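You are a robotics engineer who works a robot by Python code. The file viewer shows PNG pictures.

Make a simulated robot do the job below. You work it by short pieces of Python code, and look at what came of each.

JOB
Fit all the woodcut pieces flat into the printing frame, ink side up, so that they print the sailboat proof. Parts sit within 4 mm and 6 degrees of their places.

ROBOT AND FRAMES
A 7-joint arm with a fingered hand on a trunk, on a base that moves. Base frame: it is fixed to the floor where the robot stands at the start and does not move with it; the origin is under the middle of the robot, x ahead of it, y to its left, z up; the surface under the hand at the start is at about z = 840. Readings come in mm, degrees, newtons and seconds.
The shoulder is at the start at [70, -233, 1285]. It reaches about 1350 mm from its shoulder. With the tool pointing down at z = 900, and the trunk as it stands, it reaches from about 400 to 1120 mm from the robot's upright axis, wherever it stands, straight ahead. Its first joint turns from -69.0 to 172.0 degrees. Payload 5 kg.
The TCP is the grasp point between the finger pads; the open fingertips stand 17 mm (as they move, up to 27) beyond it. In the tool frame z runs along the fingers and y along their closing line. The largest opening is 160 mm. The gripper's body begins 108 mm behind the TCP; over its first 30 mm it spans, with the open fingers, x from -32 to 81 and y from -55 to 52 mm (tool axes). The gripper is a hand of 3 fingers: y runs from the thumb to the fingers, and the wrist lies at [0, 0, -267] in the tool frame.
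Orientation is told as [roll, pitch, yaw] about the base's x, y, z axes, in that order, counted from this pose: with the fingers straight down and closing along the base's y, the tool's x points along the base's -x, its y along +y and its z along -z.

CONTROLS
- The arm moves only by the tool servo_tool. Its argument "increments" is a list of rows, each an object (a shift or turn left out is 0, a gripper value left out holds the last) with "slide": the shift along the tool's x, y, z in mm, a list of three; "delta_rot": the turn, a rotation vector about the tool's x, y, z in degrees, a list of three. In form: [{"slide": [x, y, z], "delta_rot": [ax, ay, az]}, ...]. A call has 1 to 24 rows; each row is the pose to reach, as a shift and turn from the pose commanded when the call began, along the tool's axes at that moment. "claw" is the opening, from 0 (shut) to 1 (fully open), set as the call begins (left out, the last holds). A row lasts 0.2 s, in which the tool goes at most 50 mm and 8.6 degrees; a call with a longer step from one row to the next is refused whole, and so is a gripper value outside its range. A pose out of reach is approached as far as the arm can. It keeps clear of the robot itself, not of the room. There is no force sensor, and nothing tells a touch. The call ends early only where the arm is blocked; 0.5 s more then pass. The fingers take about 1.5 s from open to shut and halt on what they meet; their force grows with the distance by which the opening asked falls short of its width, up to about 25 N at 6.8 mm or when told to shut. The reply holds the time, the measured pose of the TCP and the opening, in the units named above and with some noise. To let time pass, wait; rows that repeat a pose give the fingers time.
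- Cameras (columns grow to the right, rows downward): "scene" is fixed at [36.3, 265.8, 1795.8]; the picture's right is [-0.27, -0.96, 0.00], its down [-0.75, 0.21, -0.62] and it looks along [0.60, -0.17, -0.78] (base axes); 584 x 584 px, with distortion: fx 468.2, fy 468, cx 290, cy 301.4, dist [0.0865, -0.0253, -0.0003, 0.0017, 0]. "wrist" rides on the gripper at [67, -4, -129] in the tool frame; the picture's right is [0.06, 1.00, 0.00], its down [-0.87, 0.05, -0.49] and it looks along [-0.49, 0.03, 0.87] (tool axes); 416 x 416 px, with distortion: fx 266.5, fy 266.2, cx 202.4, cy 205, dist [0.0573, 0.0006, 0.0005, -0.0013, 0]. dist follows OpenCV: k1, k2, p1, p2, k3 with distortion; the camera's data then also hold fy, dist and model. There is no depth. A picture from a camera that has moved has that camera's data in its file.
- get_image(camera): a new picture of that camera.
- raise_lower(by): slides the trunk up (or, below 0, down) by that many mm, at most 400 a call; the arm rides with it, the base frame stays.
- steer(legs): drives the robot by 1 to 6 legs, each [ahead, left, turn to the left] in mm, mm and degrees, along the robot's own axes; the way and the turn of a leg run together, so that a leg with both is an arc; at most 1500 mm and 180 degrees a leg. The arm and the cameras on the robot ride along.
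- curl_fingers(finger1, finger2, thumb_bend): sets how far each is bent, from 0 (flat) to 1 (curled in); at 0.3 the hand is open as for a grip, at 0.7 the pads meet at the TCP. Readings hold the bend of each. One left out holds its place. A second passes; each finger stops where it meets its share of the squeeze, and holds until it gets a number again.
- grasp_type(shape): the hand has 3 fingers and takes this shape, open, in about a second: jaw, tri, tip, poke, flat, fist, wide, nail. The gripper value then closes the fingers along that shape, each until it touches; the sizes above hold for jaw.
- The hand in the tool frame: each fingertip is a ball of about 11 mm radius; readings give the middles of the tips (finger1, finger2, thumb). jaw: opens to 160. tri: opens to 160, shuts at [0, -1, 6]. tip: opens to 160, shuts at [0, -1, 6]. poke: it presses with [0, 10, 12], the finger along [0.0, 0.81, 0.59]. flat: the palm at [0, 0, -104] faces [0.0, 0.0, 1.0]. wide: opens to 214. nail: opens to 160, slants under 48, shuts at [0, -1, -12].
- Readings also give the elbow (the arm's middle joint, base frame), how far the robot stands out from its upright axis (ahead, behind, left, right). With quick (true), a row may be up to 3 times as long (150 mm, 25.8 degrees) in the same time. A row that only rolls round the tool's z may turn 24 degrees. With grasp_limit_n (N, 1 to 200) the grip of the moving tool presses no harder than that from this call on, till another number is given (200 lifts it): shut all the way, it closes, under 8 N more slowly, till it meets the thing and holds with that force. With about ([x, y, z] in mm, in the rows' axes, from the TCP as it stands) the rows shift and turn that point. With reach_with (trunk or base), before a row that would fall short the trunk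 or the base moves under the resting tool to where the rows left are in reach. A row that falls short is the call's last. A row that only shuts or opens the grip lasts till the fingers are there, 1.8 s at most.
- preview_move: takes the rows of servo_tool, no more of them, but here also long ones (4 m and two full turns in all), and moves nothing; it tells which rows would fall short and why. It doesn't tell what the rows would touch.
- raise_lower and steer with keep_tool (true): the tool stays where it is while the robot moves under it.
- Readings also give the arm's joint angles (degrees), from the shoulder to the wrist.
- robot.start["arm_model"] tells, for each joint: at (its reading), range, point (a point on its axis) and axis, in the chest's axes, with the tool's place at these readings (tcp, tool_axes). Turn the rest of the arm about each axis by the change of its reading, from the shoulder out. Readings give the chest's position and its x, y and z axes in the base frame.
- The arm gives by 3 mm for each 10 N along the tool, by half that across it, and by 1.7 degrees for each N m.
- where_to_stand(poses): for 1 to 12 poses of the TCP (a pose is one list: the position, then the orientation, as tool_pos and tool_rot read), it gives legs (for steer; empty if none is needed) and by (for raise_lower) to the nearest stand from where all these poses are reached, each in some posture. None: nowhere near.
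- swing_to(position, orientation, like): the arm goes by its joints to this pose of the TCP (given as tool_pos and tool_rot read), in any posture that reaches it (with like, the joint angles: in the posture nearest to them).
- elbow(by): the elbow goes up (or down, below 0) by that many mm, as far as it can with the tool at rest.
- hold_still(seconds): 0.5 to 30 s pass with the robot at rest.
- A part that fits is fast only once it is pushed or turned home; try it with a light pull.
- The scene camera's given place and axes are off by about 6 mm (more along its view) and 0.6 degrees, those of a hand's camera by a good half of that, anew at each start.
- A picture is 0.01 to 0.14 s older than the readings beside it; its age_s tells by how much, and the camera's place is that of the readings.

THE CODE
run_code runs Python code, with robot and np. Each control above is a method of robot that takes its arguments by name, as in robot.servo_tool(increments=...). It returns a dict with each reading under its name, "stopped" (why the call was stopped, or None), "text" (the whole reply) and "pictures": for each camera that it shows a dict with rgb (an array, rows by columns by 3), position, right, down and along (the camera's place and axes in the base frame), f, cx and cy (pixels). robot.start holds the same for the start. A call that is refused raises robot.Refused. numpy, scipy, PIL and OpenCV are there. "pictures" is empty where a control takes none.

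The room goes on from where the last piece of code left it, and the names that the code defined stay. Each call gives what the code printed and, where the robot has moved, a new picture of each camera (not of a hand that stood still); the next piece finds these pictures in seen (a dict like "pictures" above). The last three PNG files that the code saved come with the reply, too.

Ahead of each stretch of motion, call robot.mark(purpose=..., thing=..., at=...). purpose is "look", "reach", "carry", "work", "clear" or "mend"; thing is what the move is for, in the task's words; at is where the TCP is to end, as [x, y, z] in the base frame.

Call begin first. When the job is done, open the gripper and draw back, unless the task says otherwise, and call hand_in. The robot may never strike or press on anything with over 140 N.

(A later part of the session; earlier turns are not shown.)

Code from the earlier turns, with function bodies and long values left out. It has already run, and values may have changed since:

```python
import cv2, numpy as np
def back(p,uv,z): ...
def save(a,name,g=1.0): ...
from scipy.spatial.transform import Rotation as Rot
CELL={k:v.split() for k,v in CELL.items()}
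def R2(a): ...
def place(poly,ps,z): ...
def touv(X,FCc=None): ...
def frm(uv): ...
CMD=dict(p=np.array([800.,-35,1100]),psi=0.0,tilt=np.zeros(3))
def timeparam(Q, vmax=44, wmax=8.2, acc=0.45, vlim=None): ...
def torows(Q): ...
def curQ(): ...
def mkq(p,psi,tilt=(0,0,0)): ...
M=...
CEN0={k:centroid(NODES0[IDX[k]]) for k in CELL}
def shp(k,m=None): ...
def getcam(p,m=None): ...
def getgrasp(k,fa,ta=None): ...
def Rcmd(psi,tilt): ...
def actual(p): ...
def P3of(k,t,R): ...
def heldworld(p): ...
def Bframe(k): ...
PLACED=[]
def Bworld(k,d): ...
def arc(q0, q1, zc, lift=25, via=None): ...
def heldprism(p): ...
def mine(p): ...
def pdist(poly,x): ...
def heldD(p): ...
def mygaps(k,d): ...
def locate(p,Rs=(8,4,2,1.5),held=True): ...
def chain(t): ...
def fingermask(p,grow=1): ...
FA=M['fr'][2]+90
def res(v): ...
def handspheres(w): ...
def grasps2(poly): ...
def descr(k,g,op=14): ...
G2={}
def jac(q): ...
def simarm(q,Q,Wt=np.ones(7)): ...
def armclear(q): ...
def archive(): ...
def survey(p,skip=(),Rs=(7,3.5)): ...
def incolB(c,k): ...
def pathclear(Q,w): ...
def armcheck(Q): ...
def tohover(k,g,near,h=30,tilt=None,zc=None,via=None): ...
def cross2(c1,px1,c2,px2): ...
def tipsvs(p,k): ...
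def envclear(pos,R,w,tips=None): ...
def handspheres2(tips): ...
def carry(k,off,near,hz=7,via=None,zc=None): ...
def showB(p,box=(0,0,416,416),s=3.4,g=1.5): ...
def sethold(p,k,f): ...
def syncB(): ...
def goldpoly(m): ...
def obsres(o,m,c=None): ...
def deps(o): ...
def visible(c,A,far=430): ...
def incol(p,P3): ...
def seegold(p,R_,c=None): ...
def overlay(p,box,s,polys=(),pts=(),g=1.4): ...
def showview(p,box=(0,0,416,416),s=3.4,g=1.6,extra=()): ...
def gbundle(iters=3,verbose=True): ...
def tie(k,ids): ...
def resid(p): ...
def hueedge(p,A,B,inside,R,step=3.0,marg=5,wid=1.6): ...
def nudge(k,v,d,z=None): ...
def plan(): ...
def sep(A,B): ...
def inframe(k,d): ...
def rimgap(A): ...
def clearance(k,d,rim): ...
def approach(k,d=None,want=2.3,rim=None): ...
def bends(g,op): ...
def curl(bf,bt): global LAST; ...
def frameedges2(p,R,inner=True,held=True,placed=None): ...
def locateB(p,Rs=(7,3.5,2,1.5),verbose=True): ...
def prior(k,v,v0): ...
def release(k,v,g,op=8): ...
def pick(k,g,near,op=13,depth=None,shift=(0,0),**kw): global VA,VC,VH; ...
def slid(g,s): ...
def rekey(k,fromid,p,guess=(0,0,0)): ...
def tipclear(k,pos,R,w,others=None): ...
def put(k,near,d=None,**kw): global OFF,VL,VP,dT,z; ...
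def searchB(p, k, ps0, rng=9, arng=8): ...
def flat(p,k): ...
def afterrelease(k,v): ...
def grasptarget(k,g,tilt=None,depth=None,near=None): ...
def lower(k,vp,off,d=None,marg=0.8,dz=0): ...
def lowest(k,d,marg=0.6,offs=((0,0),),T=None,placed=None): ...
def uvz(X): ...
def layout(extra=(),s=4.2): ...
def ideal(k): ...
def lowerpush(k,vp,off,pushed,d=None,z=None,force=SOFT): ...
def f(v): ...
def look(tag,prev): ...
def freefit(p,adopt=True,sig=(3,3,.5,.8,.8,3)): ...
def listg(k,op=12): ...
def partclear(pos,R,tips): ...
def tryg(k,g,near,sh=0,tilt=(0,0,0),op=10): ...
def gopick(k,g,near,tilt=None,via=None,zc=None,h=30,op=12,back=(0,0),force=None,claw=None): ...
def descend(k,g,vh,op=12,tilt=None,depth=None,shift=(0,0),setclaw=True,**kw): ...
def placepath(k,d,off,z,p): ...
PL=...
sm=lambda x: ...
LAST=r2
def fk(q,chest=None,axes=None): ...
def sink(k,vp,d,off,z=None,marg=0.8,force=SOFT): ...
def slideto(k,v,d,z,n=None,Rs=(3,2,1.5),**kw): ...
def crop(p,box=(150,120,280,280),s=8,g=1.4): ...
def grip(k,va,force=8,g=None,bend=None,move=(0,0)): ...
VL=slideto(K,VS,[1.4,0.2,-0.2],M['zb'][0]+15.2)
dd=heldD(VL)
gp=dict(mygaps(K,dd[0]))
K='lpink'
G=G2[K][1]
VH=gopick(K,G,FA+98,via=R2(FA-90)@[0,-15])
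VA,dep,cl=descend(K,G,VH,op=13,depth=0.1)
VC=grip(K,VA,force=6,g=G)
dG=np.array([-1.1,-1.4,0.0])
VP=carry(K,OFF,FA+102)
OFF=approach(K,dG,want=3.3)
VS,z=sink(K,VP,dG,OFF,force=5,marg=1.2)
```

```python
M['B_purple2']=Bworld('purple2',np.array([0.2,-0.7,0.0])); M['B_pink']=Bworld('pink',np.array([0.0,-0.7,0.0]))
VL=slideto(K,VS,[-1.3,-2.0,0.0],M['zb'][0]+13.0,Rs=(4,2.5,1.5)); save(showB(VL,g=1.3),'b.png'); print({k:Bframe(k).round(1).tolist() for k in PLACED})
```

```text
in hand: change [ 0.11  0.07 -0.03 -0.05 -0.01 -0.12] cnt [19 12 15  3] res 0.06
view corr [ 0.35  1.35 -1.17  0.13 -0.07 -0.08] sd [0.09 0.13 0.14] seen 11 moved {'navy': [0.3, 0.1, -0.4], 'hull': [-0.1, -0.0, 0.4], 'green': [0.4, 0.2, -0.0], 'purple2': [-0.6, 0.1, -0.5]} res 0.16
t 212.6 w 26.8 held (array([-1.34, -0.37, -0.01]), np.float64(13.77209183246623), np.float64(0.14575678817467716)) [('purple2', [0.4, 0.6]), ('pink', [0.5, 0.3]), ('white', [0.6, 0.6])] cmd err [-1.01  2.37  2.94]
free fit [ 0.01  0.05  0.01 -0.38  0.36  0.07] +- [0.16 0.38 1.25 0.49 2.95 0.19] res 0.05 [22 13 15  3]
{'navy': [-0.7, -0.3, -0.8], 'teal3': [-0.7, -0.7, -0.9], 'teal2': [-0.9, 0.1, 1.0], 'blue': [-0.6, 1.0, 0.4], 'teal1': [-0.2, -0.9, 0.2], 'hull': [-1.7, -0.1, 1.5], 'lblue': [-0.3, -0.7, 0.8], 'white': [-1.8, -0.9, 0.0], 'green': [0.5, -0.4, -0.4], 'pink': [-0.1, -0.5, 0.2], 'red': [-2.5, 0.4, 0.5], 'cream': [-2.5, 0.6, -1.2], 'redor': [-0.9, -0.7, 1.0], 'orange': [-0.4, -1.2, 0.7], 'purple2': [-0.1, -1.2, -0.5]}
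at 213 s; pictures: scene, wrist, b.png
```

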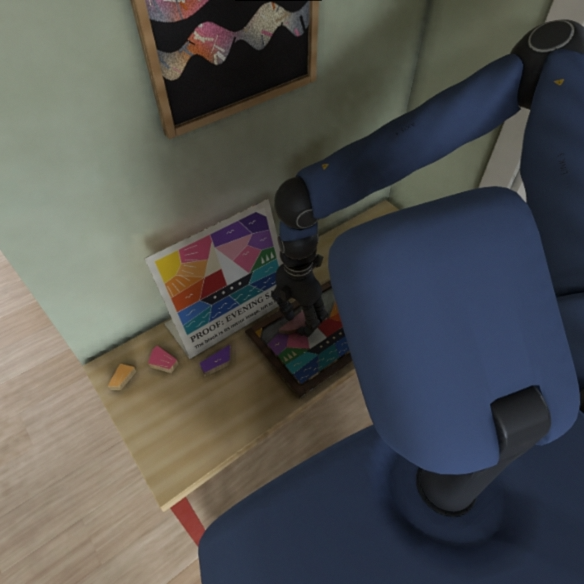

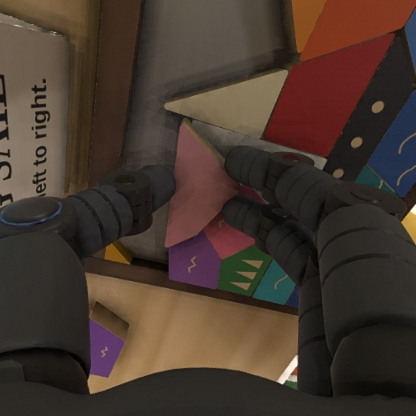

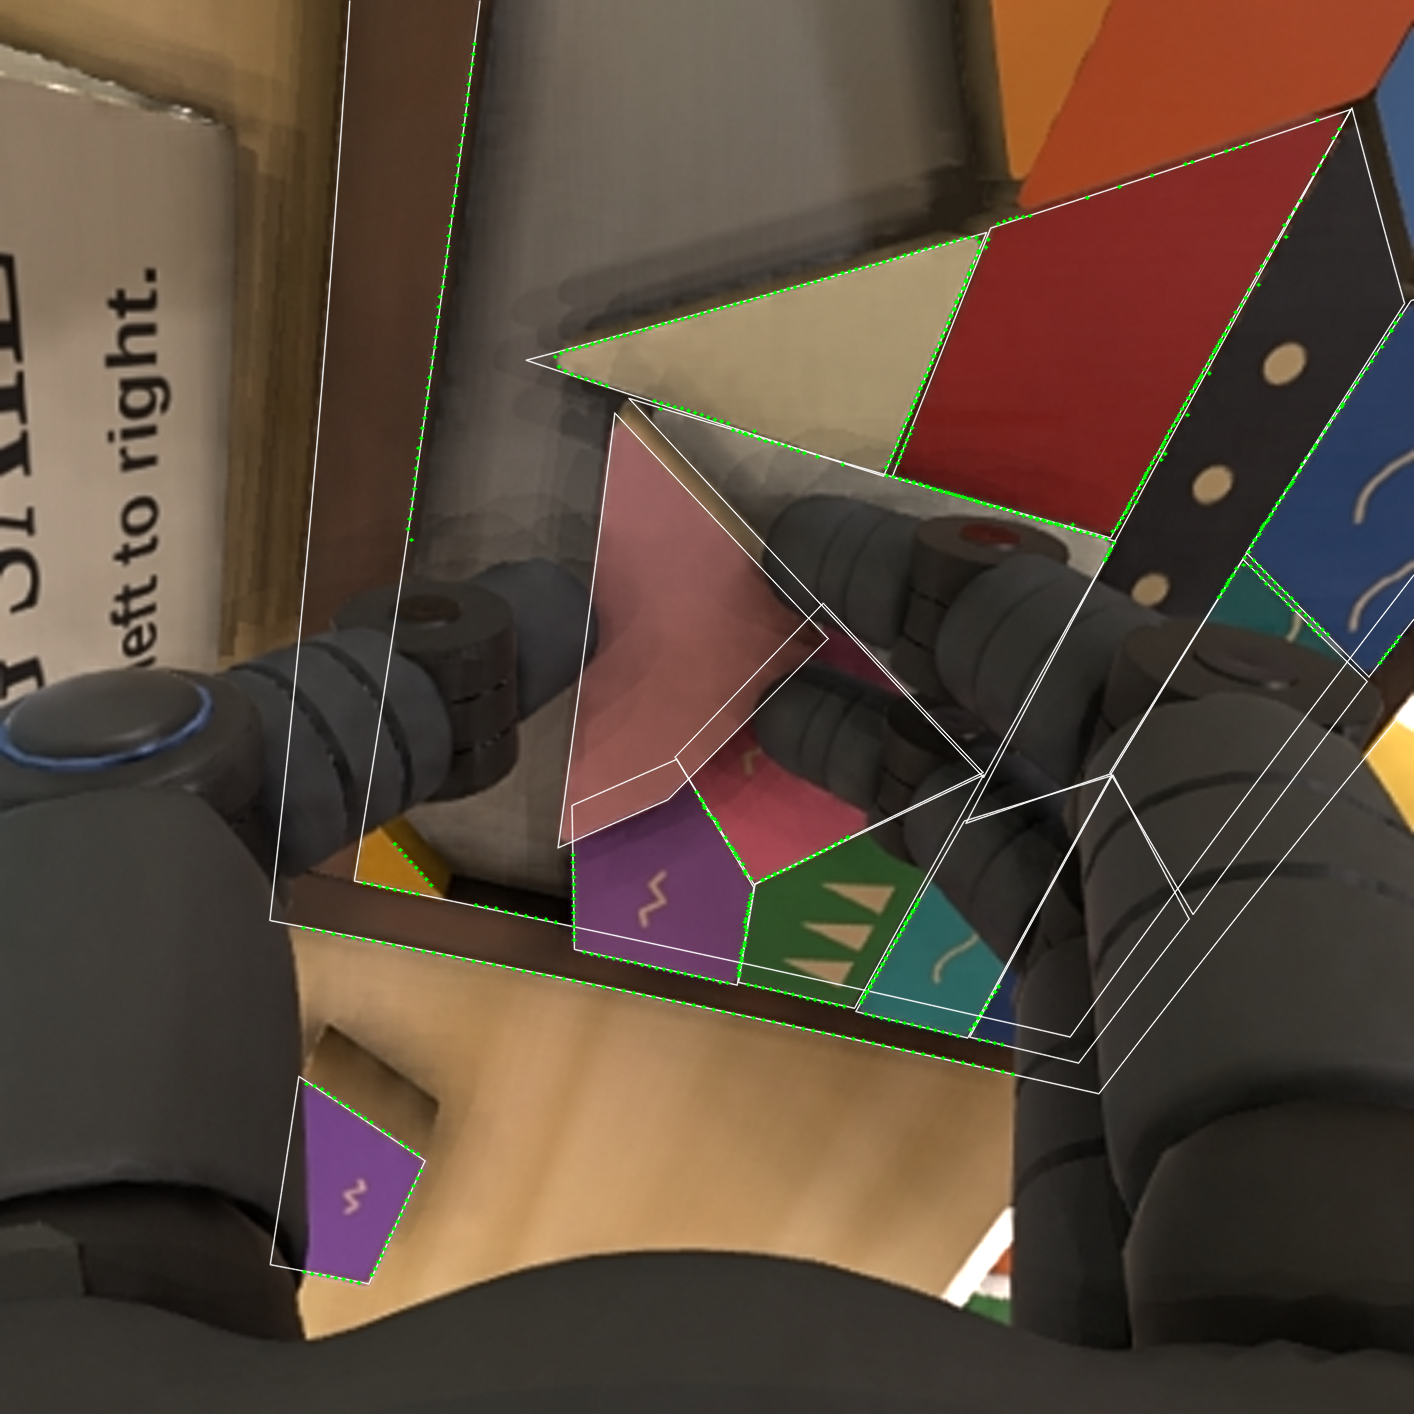

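```python
VR=release(K,VL,G); save(showB(VR,g=1.3),'b.png'); print({k:Bframe(k).round(1).tolist() for k in PLACED}); flat(VR,'purple2')
```

```text
view corr [ 0.37  1.54 -1.27  0.11 -0.06 -0.1 ] sd [0.08 0.12 0.13] seen 12 moved {'white': [-0.5, -0.2, -0.1]} res 0.15
lpink flatness: dz -0.0+-0.7 tilt [0.51 2.19] +- [0.42 2.15] [56 13 29 34] res 0.07
lpink lies at [0.7  1.16 0.92] shift on release [2.04 1.53 0.93] [('purple2', [2.2, 2.8]), ('pink', [2.2, 2.9]), ('white', [-0.3, 0.6])]
{'navy': [-0.7, -0.1, -0.8], 'teal3': [-0.8, -0.6, -0.8], 'teal2': [-1.1, 0.2, 1.0], 'blue': [-0.8, 1.0, 0.5], 'teal1': [-0.2, -0.9, 0.2], 'hull': [-1.7, -0.1, 1.5], 'lblue': [-0.3, -0.7, 0.8], 'white': [-1.8, -1.5, -0.1], 'green': [0.5, -0.3, -0.2], 'pink': [-0.2, -0.5, 0.1], 'red': [-2.5, 0.4, 0.4], 'cream': [-2.7, 0.7, -1.0], 'redor': [-0.9, -0.7, 1.0], 'orange': [-0.4, -1.2, 0.7], 'purple2': [-0.0, -1.1, -0.5], 'lpink': [0.7, 1.2, 0.9]}
purple2 flatness: dz -0.8+-0.5 tilt [1.23 0.08] +- [0.45 0.39] [18 21 11 19 13] res 0.09
at 214 s; pictures: scene, wrist, b.png
```

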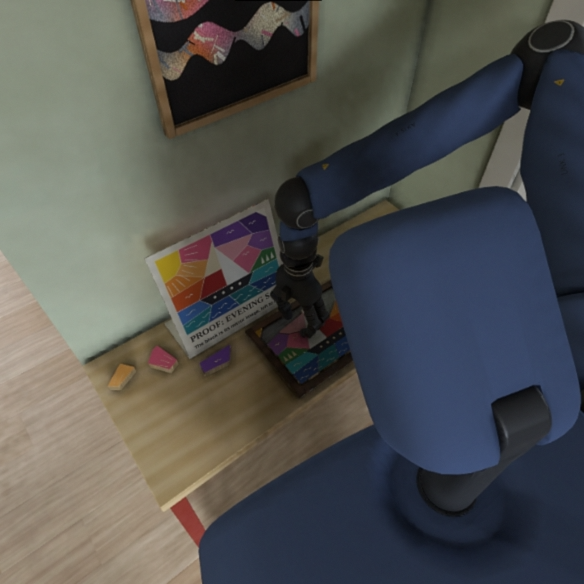

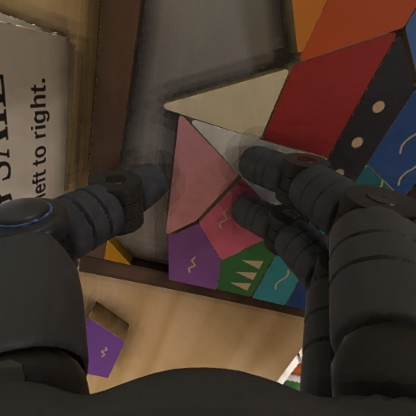

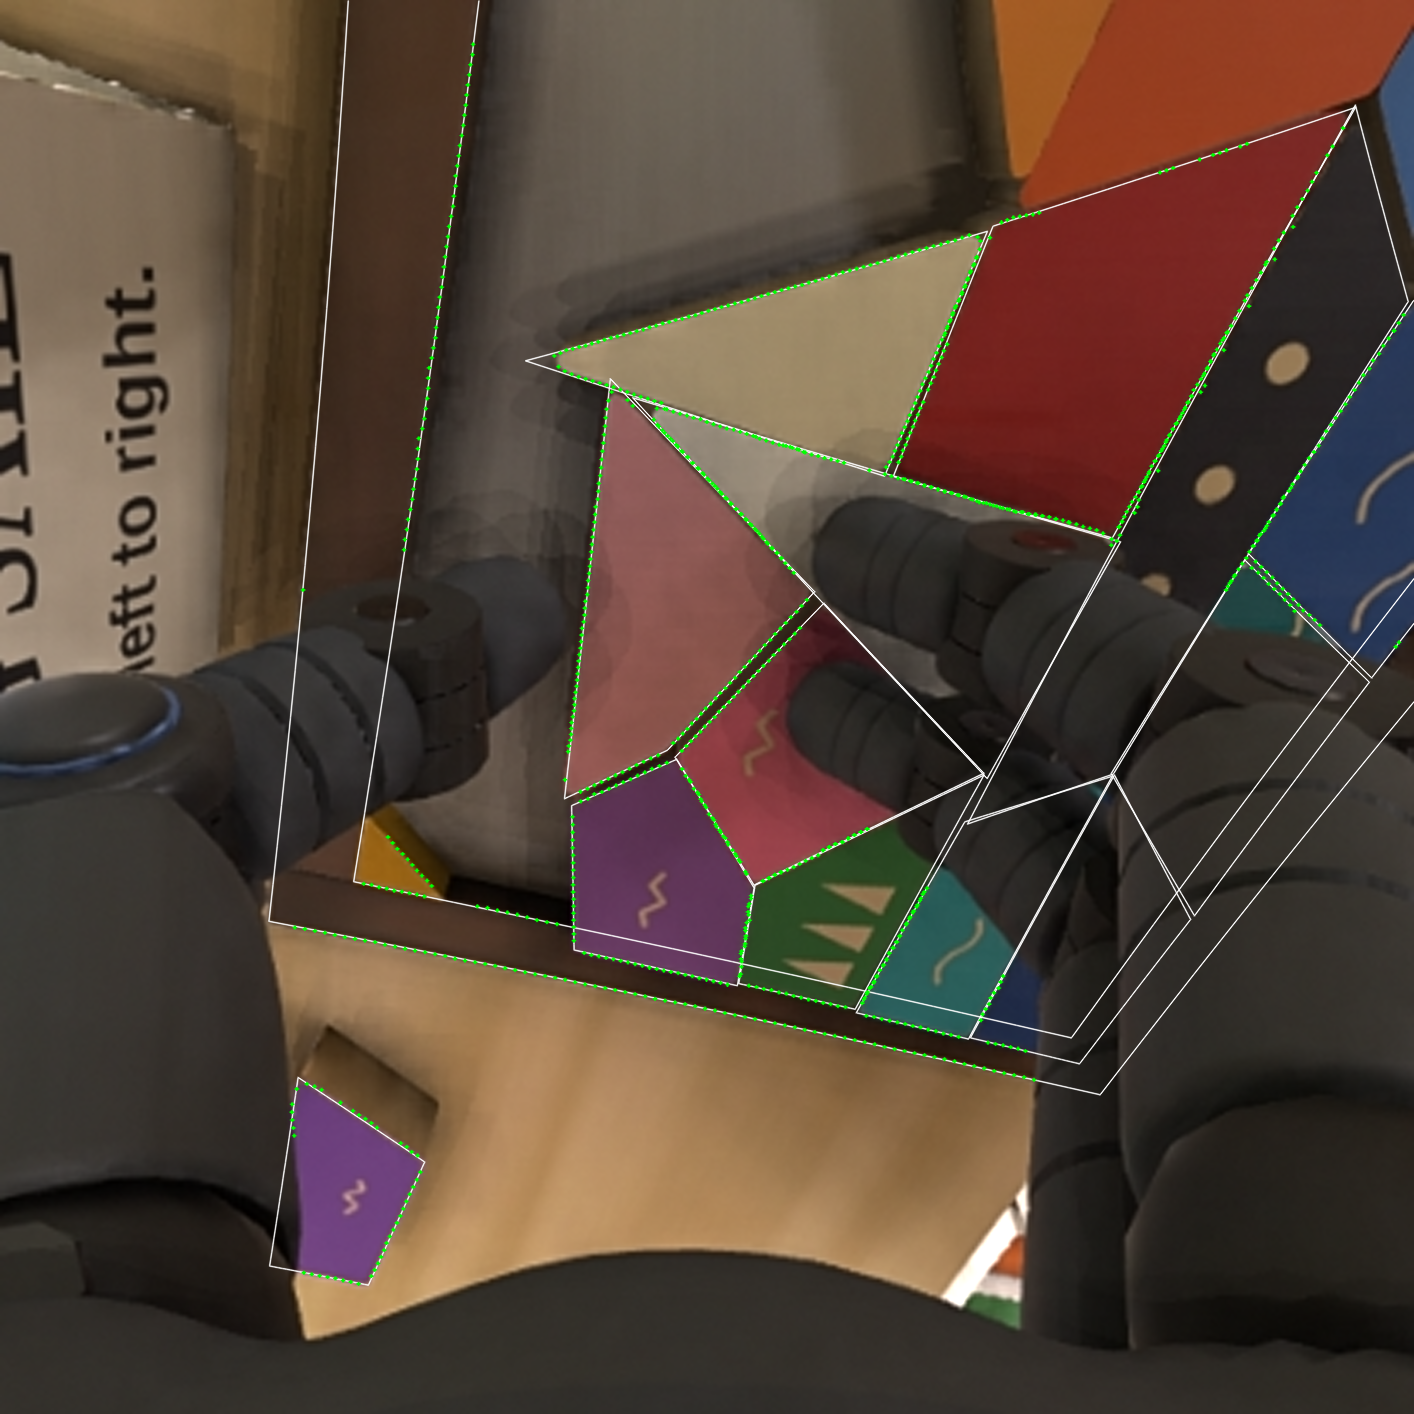

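```python
K='purple1'; G=getgrasp(K,'t2 t3'); print(touv(place(shp(K),M['T_'+K],0)).round(0),CELL[K])
def jawtips(w): return np.array([[15,w/2+10,6],[-15,w/2+10,6],[0,-w/2-12,5]])
for off in(14,17,20):
    pos,R,psi=grasptarget(K,G,near=FA+84); pos=pos+R@[0,off,0]; w=G['w']+10+2*off; print(off,w,partclear(pos,R,jawtips(w)))
for lean in(0,3,5):
  for dv,w in((-1.8,G['w']+6),(-1.8,G['w']-2),(3.5,G['w']-2)):
    R=Rcmd(FA-90,(-lean,0,0)); pos=np.r_[frm(CEN0[K]+G['c']+[0,dv]),M['zb'][0]+14.5]-R@[0,0,5.6]; print(lean,dv,w,partclear(pos,R,jawtips(w)))
print(CEN0[K]+G['c'])
pos,R,psi=grasptarget(K,G,near=FA+84); q0=curQ(); q1=mkq(pos+[0,0,30],psi); q2=mkq(np.r_[frm(CEN0[K]),895],FA-90)
Q=np.r_[q0+np.linspace(0,1,5)[1:,None]*(q1-q0),q1+np.linspace(0,1,13)[1:,None]*(q2-q1)]; print(robot.preview_move(increments=torows(Q))['text'],armcheck(Q))
```

```text
[[-276.   66.]
 [-214.   60.]
 [-188.   96.]
 [-273.   95.]] ['t2', 't3', 'k1', 'm2']
14 71.73004477898402 {'f1': 99.7, 'f2': 96.5, 'th': 3.0, 'palm': 45.0, 'cam': 82.9, 'wrist': 79.2}
17 77.73004477898402 {'f1': 105.6, 'f2': 102.4, 'th': 4.2, 'palm': 47.8, 'cam': 85.7, 'wrist': 82.0}
20 83.73004477898402 {'f1': 111.5, 'f2': 108.3, 'th': 4.9, 'palm': 50.7, 'cam': 88.5, 'wrist': 84.8}
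0 -1.8 39.730044778984016 {'f1': 8.5, 'f2': 8.5, 'th': 83.8, 'palm': 45.8, 'cam': 84.2, 'wrist': 80.1}
0 -1.8 31.730044778984016 {'f1': 9.2, 'f2': 9.2, 'th': 80.0, 'palm': 45.8, 'cam': 84.2, 'wrist': 80.1}
0 3.5 31.730044778984016 {'f1': 4.2, 'f2': 4.2, 'th': 74.9, 'palm': 40.8, 'cam': 79.2, 'wrist': 75.1}
3 -1.8 39.730044778984016 {'f1': 12.4, 'f2': 12.4, 'th': 83.2, 'palm': 52.4, 'cam': 90.4, 'wrist': 88.8}
3 -1.8 31.730044778984016 {'f1': 13.1, 'f2': 13.1, 'th': 79.5, 'palm': 52.4, 'cam': 90.4, 'wrist': 88.8}
3 3.5 31.730044778984016 {'f1': 8.1, 'f2': 8.1, 'th': 74.5, 'palm': 47.4, 'cam': 85.4, 'wrist': 83.7}
5 -1.8 39.730044778984016 {'f1': 15.1, 'f2': 15.1, 'th': 82.8, 'palm': 56.8, 'cam': 94.5, 'wrist': 94.4}
5 -1.8 31.730044778984016 {'f1': 15.8, 'f2': 15.8, 'th': 79.2, 'palm': 56.8, 'cam': 94.5, 'wrist': 94.4}
5 3.5 31.730044778984016 {'f1': 10.7, 'f2': 10.7, 'th': 74.1, 'palm': 51.8, 'cam': 89.5, 'wrist': 89.4}
[-33.59  72.77]
would fall short: row 16 (row 16: joint 3, 7 at its end (1 is at the shoulder); short by 2.0 mm and 17.0 degrees; another posture of the arm reaches the last pose; with reach_with the robot looks for a place from which the rows are in reach)
fingertips at the last pose, as now bent (base frame): [[712.0, 131.0, 890.0], [724.0, 103.0, 890.0], [661.0, 94.0, 893.0]] ((111, 'casing'), array([  98.,   26., -103.,  117.,  -78.,    2.,  159.]))
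at 214 s; pictures: scene, wrist
```

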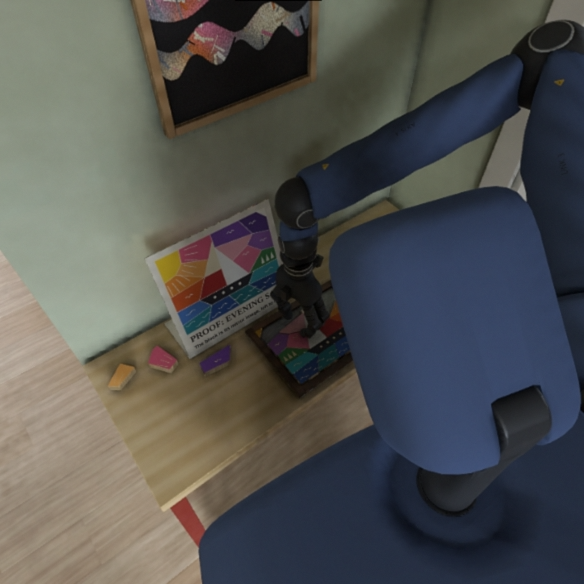

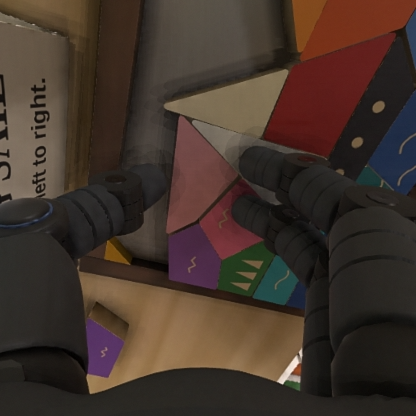

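```python
print(LAST['text'])
for ph in(-90,-85,-80,-75,-70):
    q2=mkq(np.r_[frm(CEN0[K]),885],FA+ph); Q=q0+np.linspace(0,1,25)[1:,None]*(q2-q0); print(ph,robot.preview_move(increments=torows(Q))['text'].split('\n')[0])
    Q=np.r_[q0+np.linspace(0,1,4)[1:,None]*(q1-q0),q1+np.linspace(0,1,22)[1:,None]*(q2-q1)]; print('   via pick',robot.preview_move(increments=torows(Q))['text'].split('\n')[0])
for ph in(270,265,260):
    pos,R,psi=grasptarget(K,getgrasp(K,'k1 m2'),near=FA+270); q2=mkq(pos+[0,0,10],FA+ph); Q=q0+np.linspace(0,1,25)[1:,None]*(q2-q0); print(ph,robot.preview_move(increments=torows(Q))['text'].split('\n')[0])
```

```text
t: 213.9
tool_pos: [664.2, 89.1, 883.9]
tool_rot: [0.3, 0.1, 125.2]
grip_width: 37.6
shape: jaw
bend: [0.6, 0.6, 0.61]
fingertips: [[15.5, 29.3, 7.3], [-15.2, 30.0, 6.9], [-0.7, -32.5, 3.9]]
joint angles: [107.8, 23.2, -118.0, 121.5, -64.5, 3.5, -30.0]
elbow: [639.4, -291.4, 1429.6]
joints allow a turn about the tool's z of: [200.0, -140.0]
trunk travel left (down, up): [-675.0, 265.0]
robot x, y, heading: [58.9, 128.7, 0.3]
stands out: [681.0, 280.0, 280.0, 518.0]
chest position: [65.1, 126.6, 1285.8]
chest axes: [[1.0, 0.003, -0.0046], [-0.003, 1.0, 0.0028], [0.0046, -0.0028, 1.0]]
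-90 would fall short: row 23, 24 (row 23: joint 3, 7 at its end (1 is at the shoulder); short by 1.0 mm and 25.0 degrees; another posture of the arm reaches the last pose; with reach_with the robot looks for a place from which the rows are in reach)
   via pick would fall short: row 23, 24 (row 23: joint 3, 7 at its end (1 is at the shoulder); short by 1.0 mm and 24.0 degrees; another posture of the arm reaches the last pose; with reach_with the robot looks for a place from which the rows are in reach)
-85 would fall short: row 23, 24 (row 23: joint 3, 7 at its end (1 is at the shoulder); short by 1.0 mm and 31.0 degrees; another posture of the arm reaches the last pose; with reach_with the robot looks for a place from which the rows are in reach)
   via pick would fall short: row 23, 24 (row 23: joint 3, 7 at its end (1 is at the shoulder); short by 3.0 mm and 29.0 degrees; another posture of the arm reaches the last pose; with reach_with the robot looks for a place from which the rows are in reach)
-80 would fall short: row 24 (row 24: joint 3, 7 at its end (1 is at the shoulder); short by 2.0 mm and 27.0 degrees; another posture of the arm reaches the last pose; with reach_with the robot looks for a place from which the rows are in reach)
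   via pick would fall short: row 24 (row 24: joint 3, 7 at its end (1 is at the shoulder); short by 3.0 mm and 27.0 degrees; another posture of the arm reaches the last pose; with reach_with the robot looks for a place from which the rows are in reach)
-75 every row is in reach
   via pick every row is in reach
-70 every row is in reach
   via pick every row is in reach
270 every row is in reach
265 every row is in reach
260 every row is in reach
at 214 s; pictures: scene, wrist
```

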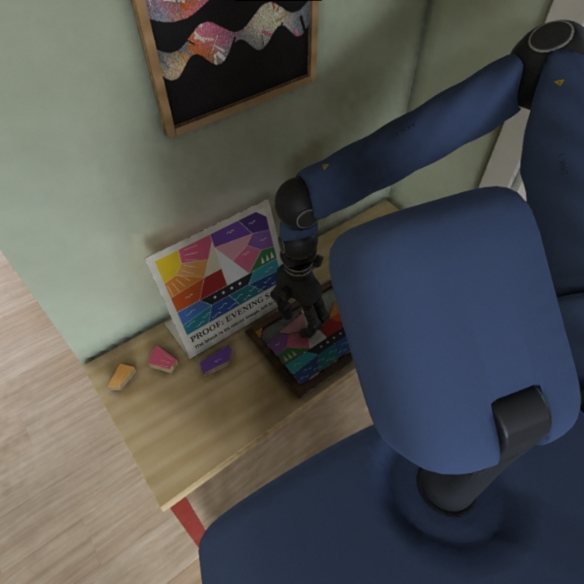

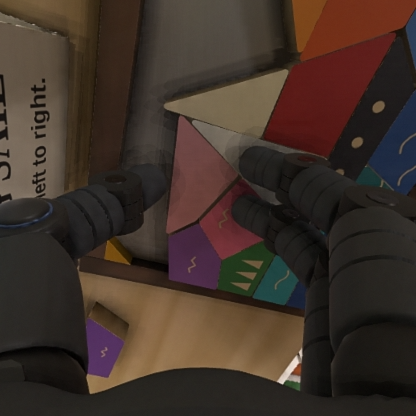

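```python
G=getgrasp(K,'k1 m2')
for off in(14,17,20,24):
  for lean in(0,3):
    pos,R,psi=grasptarget(K,G,near=FA+270,tilt=(-lean,0,0)); pos=pos+R@[0,-off,0]; w=G['w']+8+2*off; print(off,lean,w,partclear(pos,R,jawtips(w)))
    S_=handspheres2(jawtips(w)); X=pos+S_[:,:3]@R.T; uv=touv(X); dist=((127+(X[:,2]-839)*(89/272)-uv[:,1])*0.9504-S_[:,3])[:15]; print('    ',dist.round(0))
for lean in(0,3,5):
  for dv,w in((-1.8,G['w']+6),(-1.8,G['w']-2),(3.5,G['w']-2)):
    R=Rcmd(FA+97,(lean,0,0)); pos=np.r_[frm(CEN0[K]+G['c']+[0,dv]),M['zb'][0]+14.5]-R@[0,0,5.6]; print(lean,dv,w,partclear(pos,R,jawtips(w)))
pos,R,psi=grasptarget(K,G,near=FA+270); print(psi-FA)
for ph in(270,274,278,282):
    q2=mkq(pos+R@[0,-18,0],FA+ph); Q=q0+np.linspace(0,1,25)[1:,None]*(q2-q0); r_=robot.preview_move(increments=torows(Q)); print(ph,r_['text'].split('\n')[0],armcheck(Q)[1])
print({k:v for k,v in r_.items() if k!='pictures'})
```

```text
14 0 69.7648670427441 {'f1': 4.4, 'f2': 4.2, 'th': 98.9, 'palm': 45.5, 'cam': 86.6, 'wrist': 79.8}
     [12. 10.  8.  6.  4.  4.  5.  5.  5.  5.  5. 12. 18. 25. 31.]
14 3 69.7648670427441 {'f1': 6.3, 'f2': 6.1, 'th': 98.3, 'palm': 51.9, 'cam': 92.4, 'wrist': 88.2}
     [12. 11.  9.  8.  6.  6.  7.  8.  8.  9.  9. 16. 23. 30. 37.]
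17 0 75.7648670427441 {'f1': 5.0, 'f2': 4.8, 'th': 104.8, 'palm': 48.4, 'cam': 89.4, 'wrist': 82.7}
     [12. 10.  8.  7.  5.  5.  6.  6.  7.  8.  8. 14. 21. 27. 34.]
17 3 75.7648670427441 {'f1': 6.9, 'f2': 6.7, 'th': 104.2, 'palm': 54.7, 'cam': 95.2, 'wrist': 91.0}
     [12. 11. 10.  8.  7.  7.  8.  9. 10. 11. 11. 18. 26. 33. 40.]
20 0 81.7648670427441 {'f1': 5.5, 'f2': 5.3, 'th': 110.7, 'palm': 51.2, 'cam': 92.2, 'wrist': 85.5}
     [12. 10.  9.  7.  6.  6.  7.  8.  9. 10. 10. 17. 23. 30. 37.]
20 3 81.7648670427441 {'f1': 7.4, 'f2': 7.2, 'th': 110.1, 'palm': 57.5, 'cam': 97.9, 'wrist': 93.8}
     [12. 11. 10.  9.  7.  7.  9. 10. 12. 14. 14. 21. 28. 35. 43.]
24 0 89.7648670427441 {'f1': 6.3, 'f2': 6.1, 'th': 118.6, 'palm': 55.0, 'cam': 95.9, 'wrist': 89.3}
     [12. 10.  9.  8.  6.  6.  8. 10. 11. 13. 13. 20. 27. 34. 40.]
24 3 89.7648670427441 {'f1': 8.2, 'f2': 8.0, 'th': 118.0, 'palm': 61.2, 'cam': 101.6, 'wrist': 97.6}
     [12. 11. 10.  9.  8.  8. 10. 12. 14. 17. 17. 24. 31. 39. 46.]
0 -1.8 39.76486704274411 {'f1': 80.8, 'f2': 84.3, 'th': 7.0, 'palm': 45.8, 'cam': 69.4, 'wrist': 79.9}
0 -1.8 31.764867042744108 {'f1': 77.0, 'f2': 80.5, 'th': 7.8, 'palm': 45.8, 'cam': 69.4, 'wrist': 79.9}
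0 3.5 31.764867042744108 {'f1': 72.0, 'f2': 75.5, 'th': 2.8, 'palm': 40.8, 'cam': 64.4, 'wrist': 74.9}
3 -1.8 39.76486704274411 {'f1': 80.3, 'f2': 83.7, 'th': 11.1, 'palm': 52.4, 'cam': 75.8, 'wrist': 88.5}
3 -1.8 31.764867042744108 {'f1': 76.5, 'f2': 80.0, 'th': 11.9, 'palm': 52.4, 'cam': 75.8, 'wrist': 88.5}
3 3.5 31.764867042744108 {'f1': 71.5, 'f2': 75.0, 'th': 6.8, 'palm': 47.4, 'cam': 70.8, 'wrist': 83.5}
5 -1.8 39.76486704274411 {'f1': 79.8, 'f2': 83.3, 'th': 13.9, 'palm': 56.8, 'cam': 80.0, 'wrist': 94.2}
5 -1.8 31.764867042744108 {'f1': 76.2, 'f2': 79.7, 'th': 14.6, 'palm': 56.8, 'cam': 80.0, 'wrist': 94.2}
5 3.5 31.764867042744108 {'f1': 71.2, 'f2': 74.6, 'th': 9.6, 'palm': 51.7, 'cam': 75.0, 'wrist': 89.1}
270.39287671211025
270 every row is in reach [ 127.  -13. -137.  116.  -28.   13. -171.]
274 every row is in reach [ 136.  -24. -148.  117.   -7.   15. -169.]
278 would fall short: row 24 (row 24: the arm would meet the robot's body; short by 5.0 mm and 4.0 degrees; another posture of the arm reaches the last pose; with reach_with the robot looks for a place from which the rows are in reach) [ 137.  -25. -149.  117.   -5.   15. -172.]
282 would fall short: row 24 (row 24: the arm would meet the robot's body; short by 10.0 mm and 8.0 degrees; another posture of the arm reaches the last pose; with reach_with the robot looks for a place from which the rows are in reach) [ 138.  -28. -151.  117.   -1.   15. -175.]
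{'stopped': None, 'text': "would fall short: row 24 (row 24: the arm would meet the robot's body; short by 10.0 mm and 8.0 degrees; another posture of the arm reaches the last pose; with reach_with the robot looks for a place from which the rows are in reach)\nfingertips at the last pose, as now bent (base frame): [[622.0, 319.0, 858.0], [639.0, 294.0, 858.0], [579.0, 272.0, 860.0]]", 'would fall short': "row 24 (row 24: the arm would meet the robot's body; short by 10.0 mm and 8.0 degrees; another posture of the arm reaches the last pose; with reach_with the robot looks for a place from which the rows are in reach)", 'fingertips at the last pose, as now bent (base frame)': [[622.0, 319.0, 858.0], [639.0, 294.0, 858.0], [579.0, 272.0, 860.0]]}
at 214 s; pictures: scene, wrist
```

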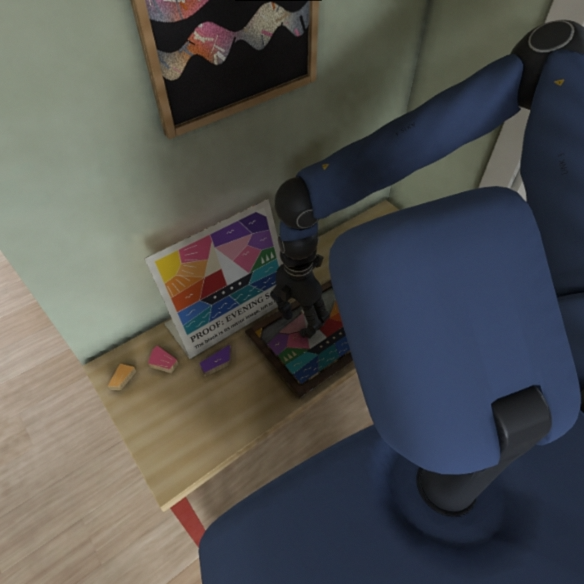

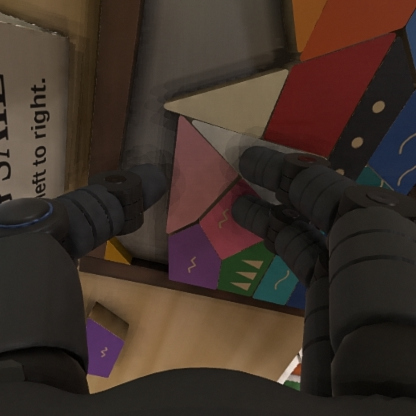

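```python
def pv(keys,dx,dy):
    Q=[]; q=curQ(); tot=len(keys)
    for kq in keys:
        kq=kq.copy(); kq[:2]-=[dx,dy]; n=24//tot; Q+=list(q+np.linspace(0,1,n+1)[1:,None]*(kq-q)); q=kq
    return robot.preview_move(increments=torows(np.array(Q)))['text'].split('\n')[0][:110].replace('every row is in reach','ok')
def kp(k,g,a): pos,R,psi=grasptarget(k,g,near=FA+a); return mkq(pos,psi)
def kb(k,b): return mkq(np.r_[frm(CEN0[k]),884],FA+b)
for dx,dy in((-30,80),(-50,120),(-70,170),(-120,60),(-150,120)):
    print(dx,dy,[ (ph,pv([kp(K,getgrasp(K,'t2 t3'),84),kb(K,ph)],dx,dy)[:22]) for ph in(-90,-95,-100)])
    print('    ',[(k,pv([kp(k,g,a),kb(k,b)],dx,dy)[:60]) for k,g,a,b in PL[5:7]+PL[8:]])
```

```text
-30 80 [(-90, 'would fall short: row '), (-95, 'would fall short: row '), (-100, 'would fall short: row ')]
     [('lorange', 'ok'), ('dpurple', 'ok'), ('magenta', 'ok'), ('yellow', 'ok')]
-50 120 [(-90, 'would fall short: row '), (-95, 'would fall short: row '), (-100, 'would fall short: row ')]
     [('lorange', 'ok'), ('dpurple', 'ok'), ('magenta', 'ok'), ('yellow', 'ok')]
-70 170 [(-90, 'would fall short: row '), (-95, 'would fall short: row '), (-100, 'would fall short: row ')]
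     [('lorange', 'ok'), ('dpurple', 'ok'), ('magenta', 'ok'), ('yellow', 'ok')]
-120 60 [(-90, 'would fall short: row '), (-95, 'would fall short: row '), (-100, 'would fall short: row ')]
     [('lorange', 'ok'), ('dpurple', 'ok'), ('magenta', 'ok'), ('yellow', 'ok')]
-150 120 [(-90, 'would fall short: row '), (-95, 'would fall short: row '), (-100, 'would fall short: row ')]
     [('lorange', 'ok'), ('dpurple', 'ok'), ('magenta', 'ok'), ('yellow', 'ok')]
at 214 s; pictures: scene, wrist
```

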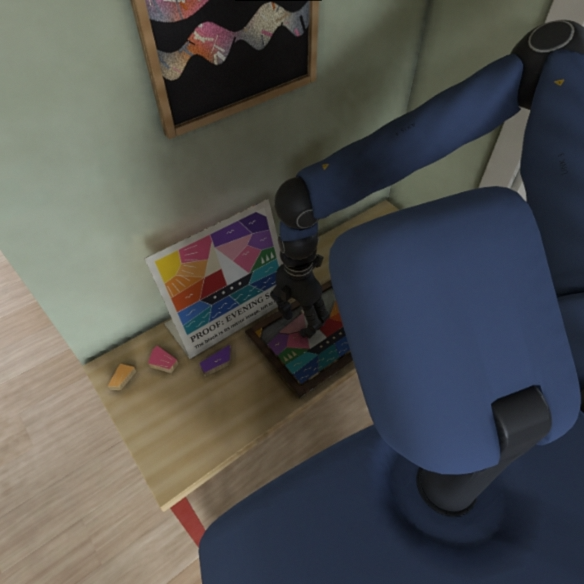

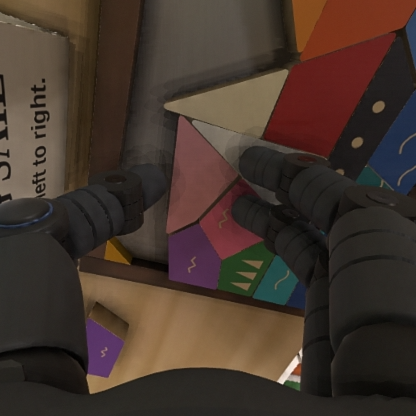

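```python
def torows(Q):
    R0=Rcmd(CMD['psi'],CMD['tilt']); rows=[]; prev=np.zeros(3)
    for q in Q:
        R=Rcmd(q[3],q[4:7]); rv=np.degrees(Rot.from_matrix(R0.T@R).as_rotvec()); a=np.linalg.norm(rv)
        if a>90:
            alt=rv*(a-360)/a
            if np.linalg.norm(alt-prev)<np.linalg.norm(rv-prev): rv=alt
        prev=rv
        rows.append(dict(slide=[round(float(a),3) for a in R0.T@(q[:3]-CMD['p'])],delta_rot=[round(float(a),3) for a in rv]))
    return rows
print([(ph,pv([kp(K,getgrasp(K,'t2 t3'),84),kb(K,ph)],0,0)) for ph in(-85,-90,-95,-100,-105)])
```

```text
[(-85, 'ok'), (-90, 'ok'), (-95, 'ok'), (-100, 'ok'), (-105, 'ok')]
at 214 s; pictures: scene, wrist
```

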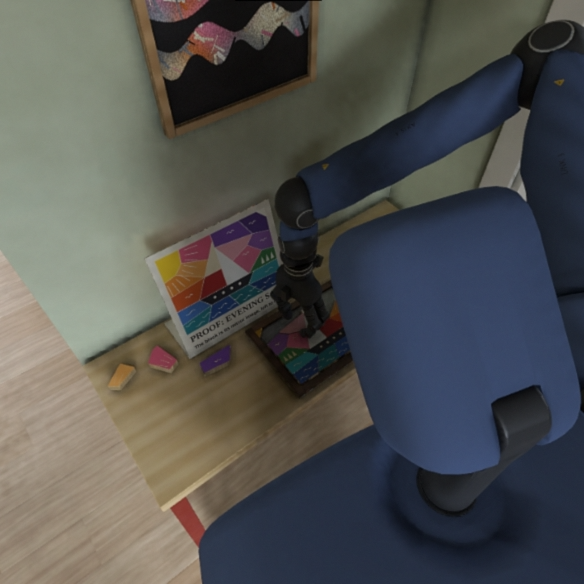

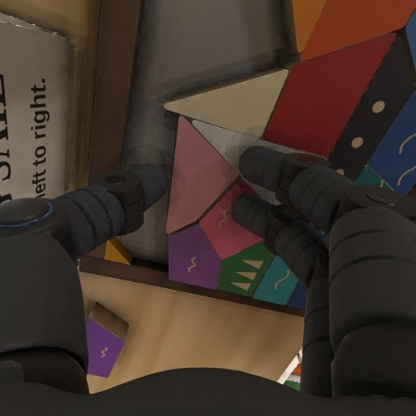

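```python
K='purple1'; G=getgrasp(K,'t2 t3'); TL=(2,0,0); off=18; w=G['w']+7+2*off
pos,R,psi=grasptarget(K,G,tilt=TL,near=FA+84); pos=pos+R@[0,off,0]; print(partclear(pos,R,jawtips(w)),M['zt'][0]-(pos+jawtips(G['w'])@R.T)[:,2])
q1=mkq(pos+[0,0,28],psi,TL); print(min(envclear(q[:3],Rcmd(q[3],q[4:]),w) for q in timeparam(arc(curQ(),q1,q1[2]+30))))
VH=gopick(K,G,FA+84,tilt=TL,back=(2,-off),claw=(w+1)/160); save(showview(VH,g=1.2),'a.png')
```

```text
{'f1': 105.7, 'f2': 102.5, 'th': 6.9, 'palm': 53.0, 'cam': 90.6, 'wrist': 88.5} [ 2.26  2.26 -0.69]
(15.6, 'stand')
8 rows; clear (22.0, 'stand') phi 84 (130, 'casing')
t 216.0 pos [606.8, 284.3, 897.5] err [-1.23 -0.83  6.21] [-0.25  0.14 -0.09] w 77.0 tips [[15.1, 49.0, 6.7], [-14.8, 49.4, 6.0], [0.2, -49.5, 3.8]] 
  q [105.3, 3.5, -109.6, 116.3, -67.3, 3.8, 5.6] elbow uv [146.87 -19.2 ] 1425.4 chest [65.7, 130.0, 1286.0]
['magenta', 'lorange', 'purple1'] [-0.49 -0.09  0.56  0.06 -0.04  0.09] [-0.72  0.61  5.59]
at 216 s; pictures: scene, wrist, a.png
```

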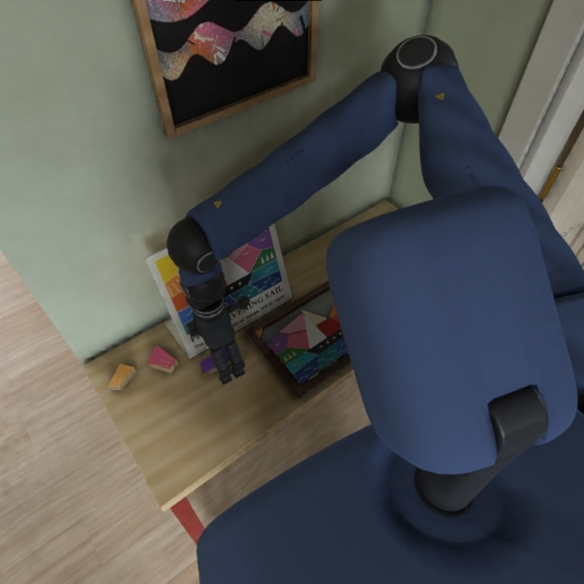

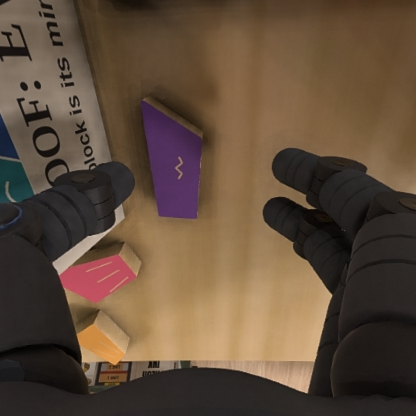

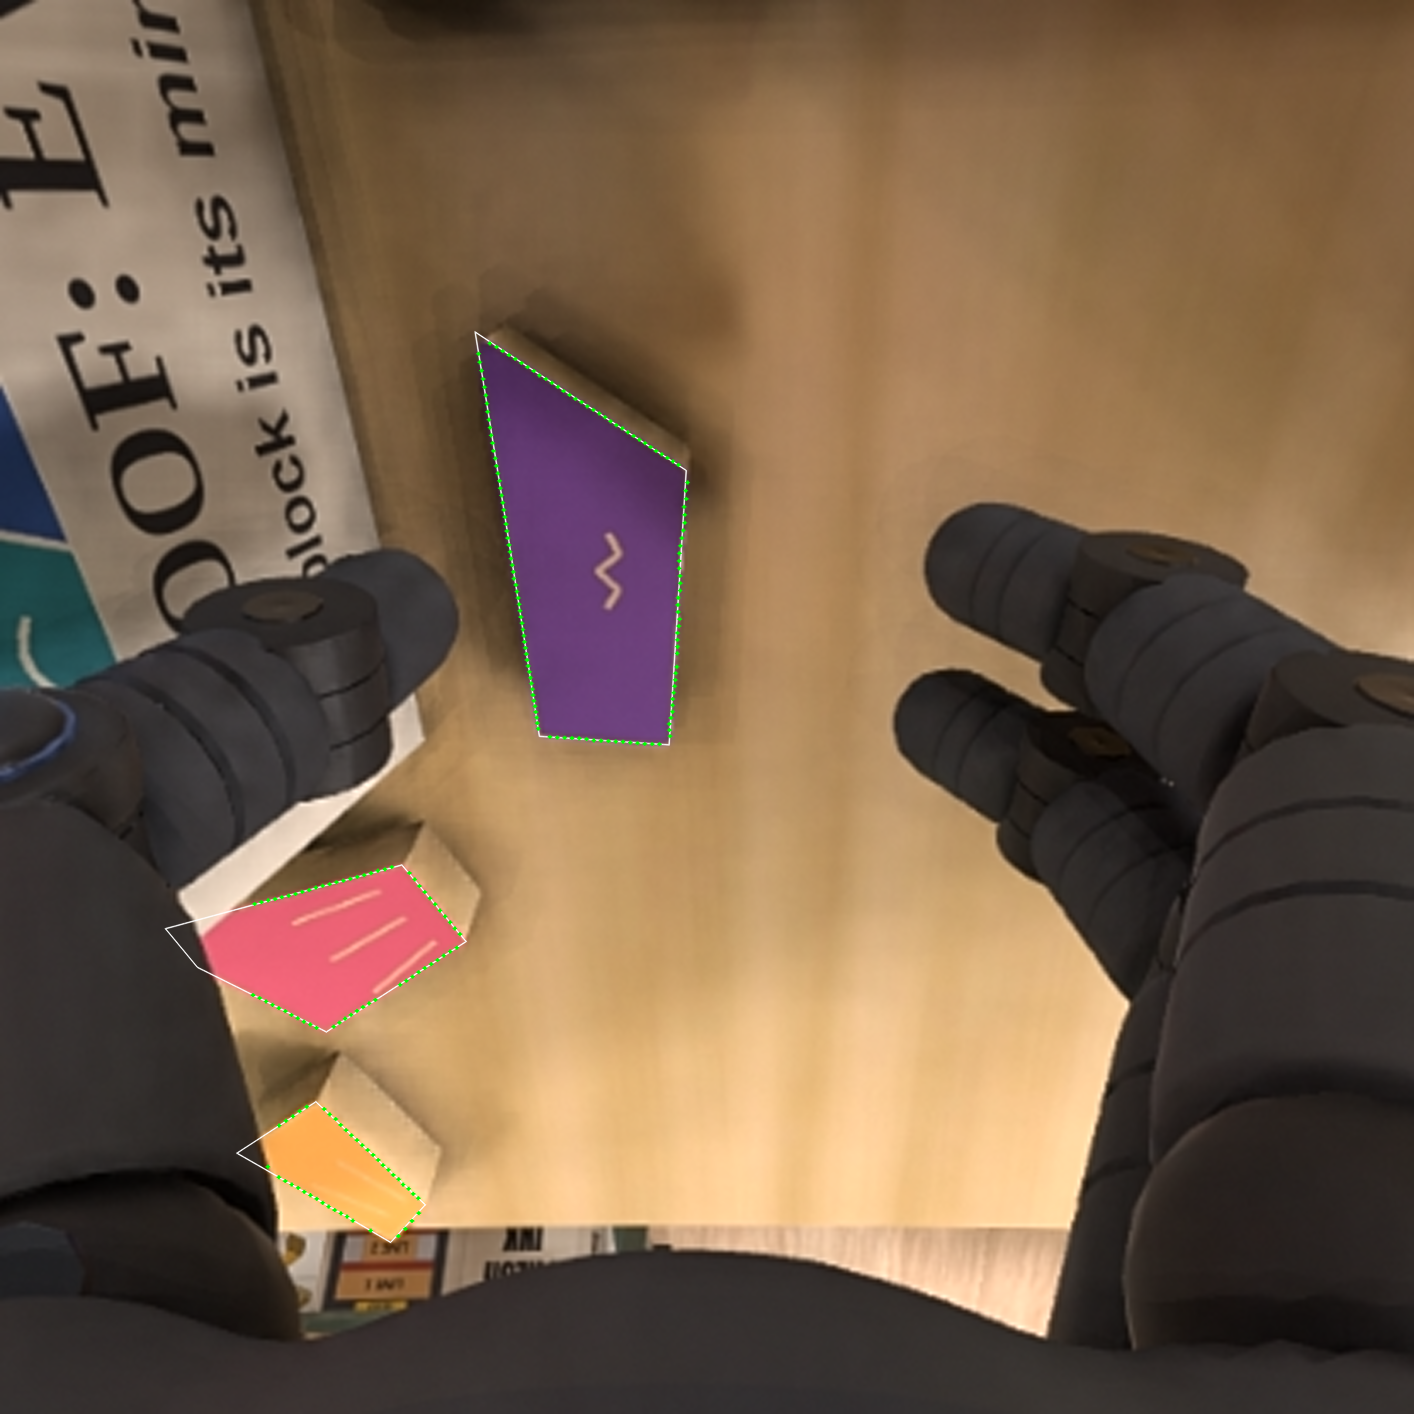

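```python
c=getcam(VH); ft=touv(back(c,np.array([[250,0],[380,535],[423,738]])/3.4-0.35,840.3)); print(ft)
assert ft[:,1].min()>124
VA,dep,cl=descend(K,G,VH,op=7+2*off,tilt=TL,depth=1.2,shift=(0,off)); a,R=actual(VA); print(partclear(a,R,VA['tips']))
save(showview(VA,g=1.2),'a.png')
```

```text
[[-139.6   128.76]
 [-231.01  128.16]
 [-283.46  128.67]]
clear (6.6, 'stand') (67.1, 'magenta')
t 217.2 w 77.0 jaw err [-0.61 -0.66 -0.97] depth [ 2.98  2.85 -1.27] side gaps [38.94 39.37  3.76] cmd err [-0.07  2.07  4.07]
{'f1': 105.6, 'f2': 102.9, 'th': 6.9, 'palm': 52.3, 'cam': 89.8, 'wrist': 87.9}
at 217 s; pictures: scene, wrist, a.png
```

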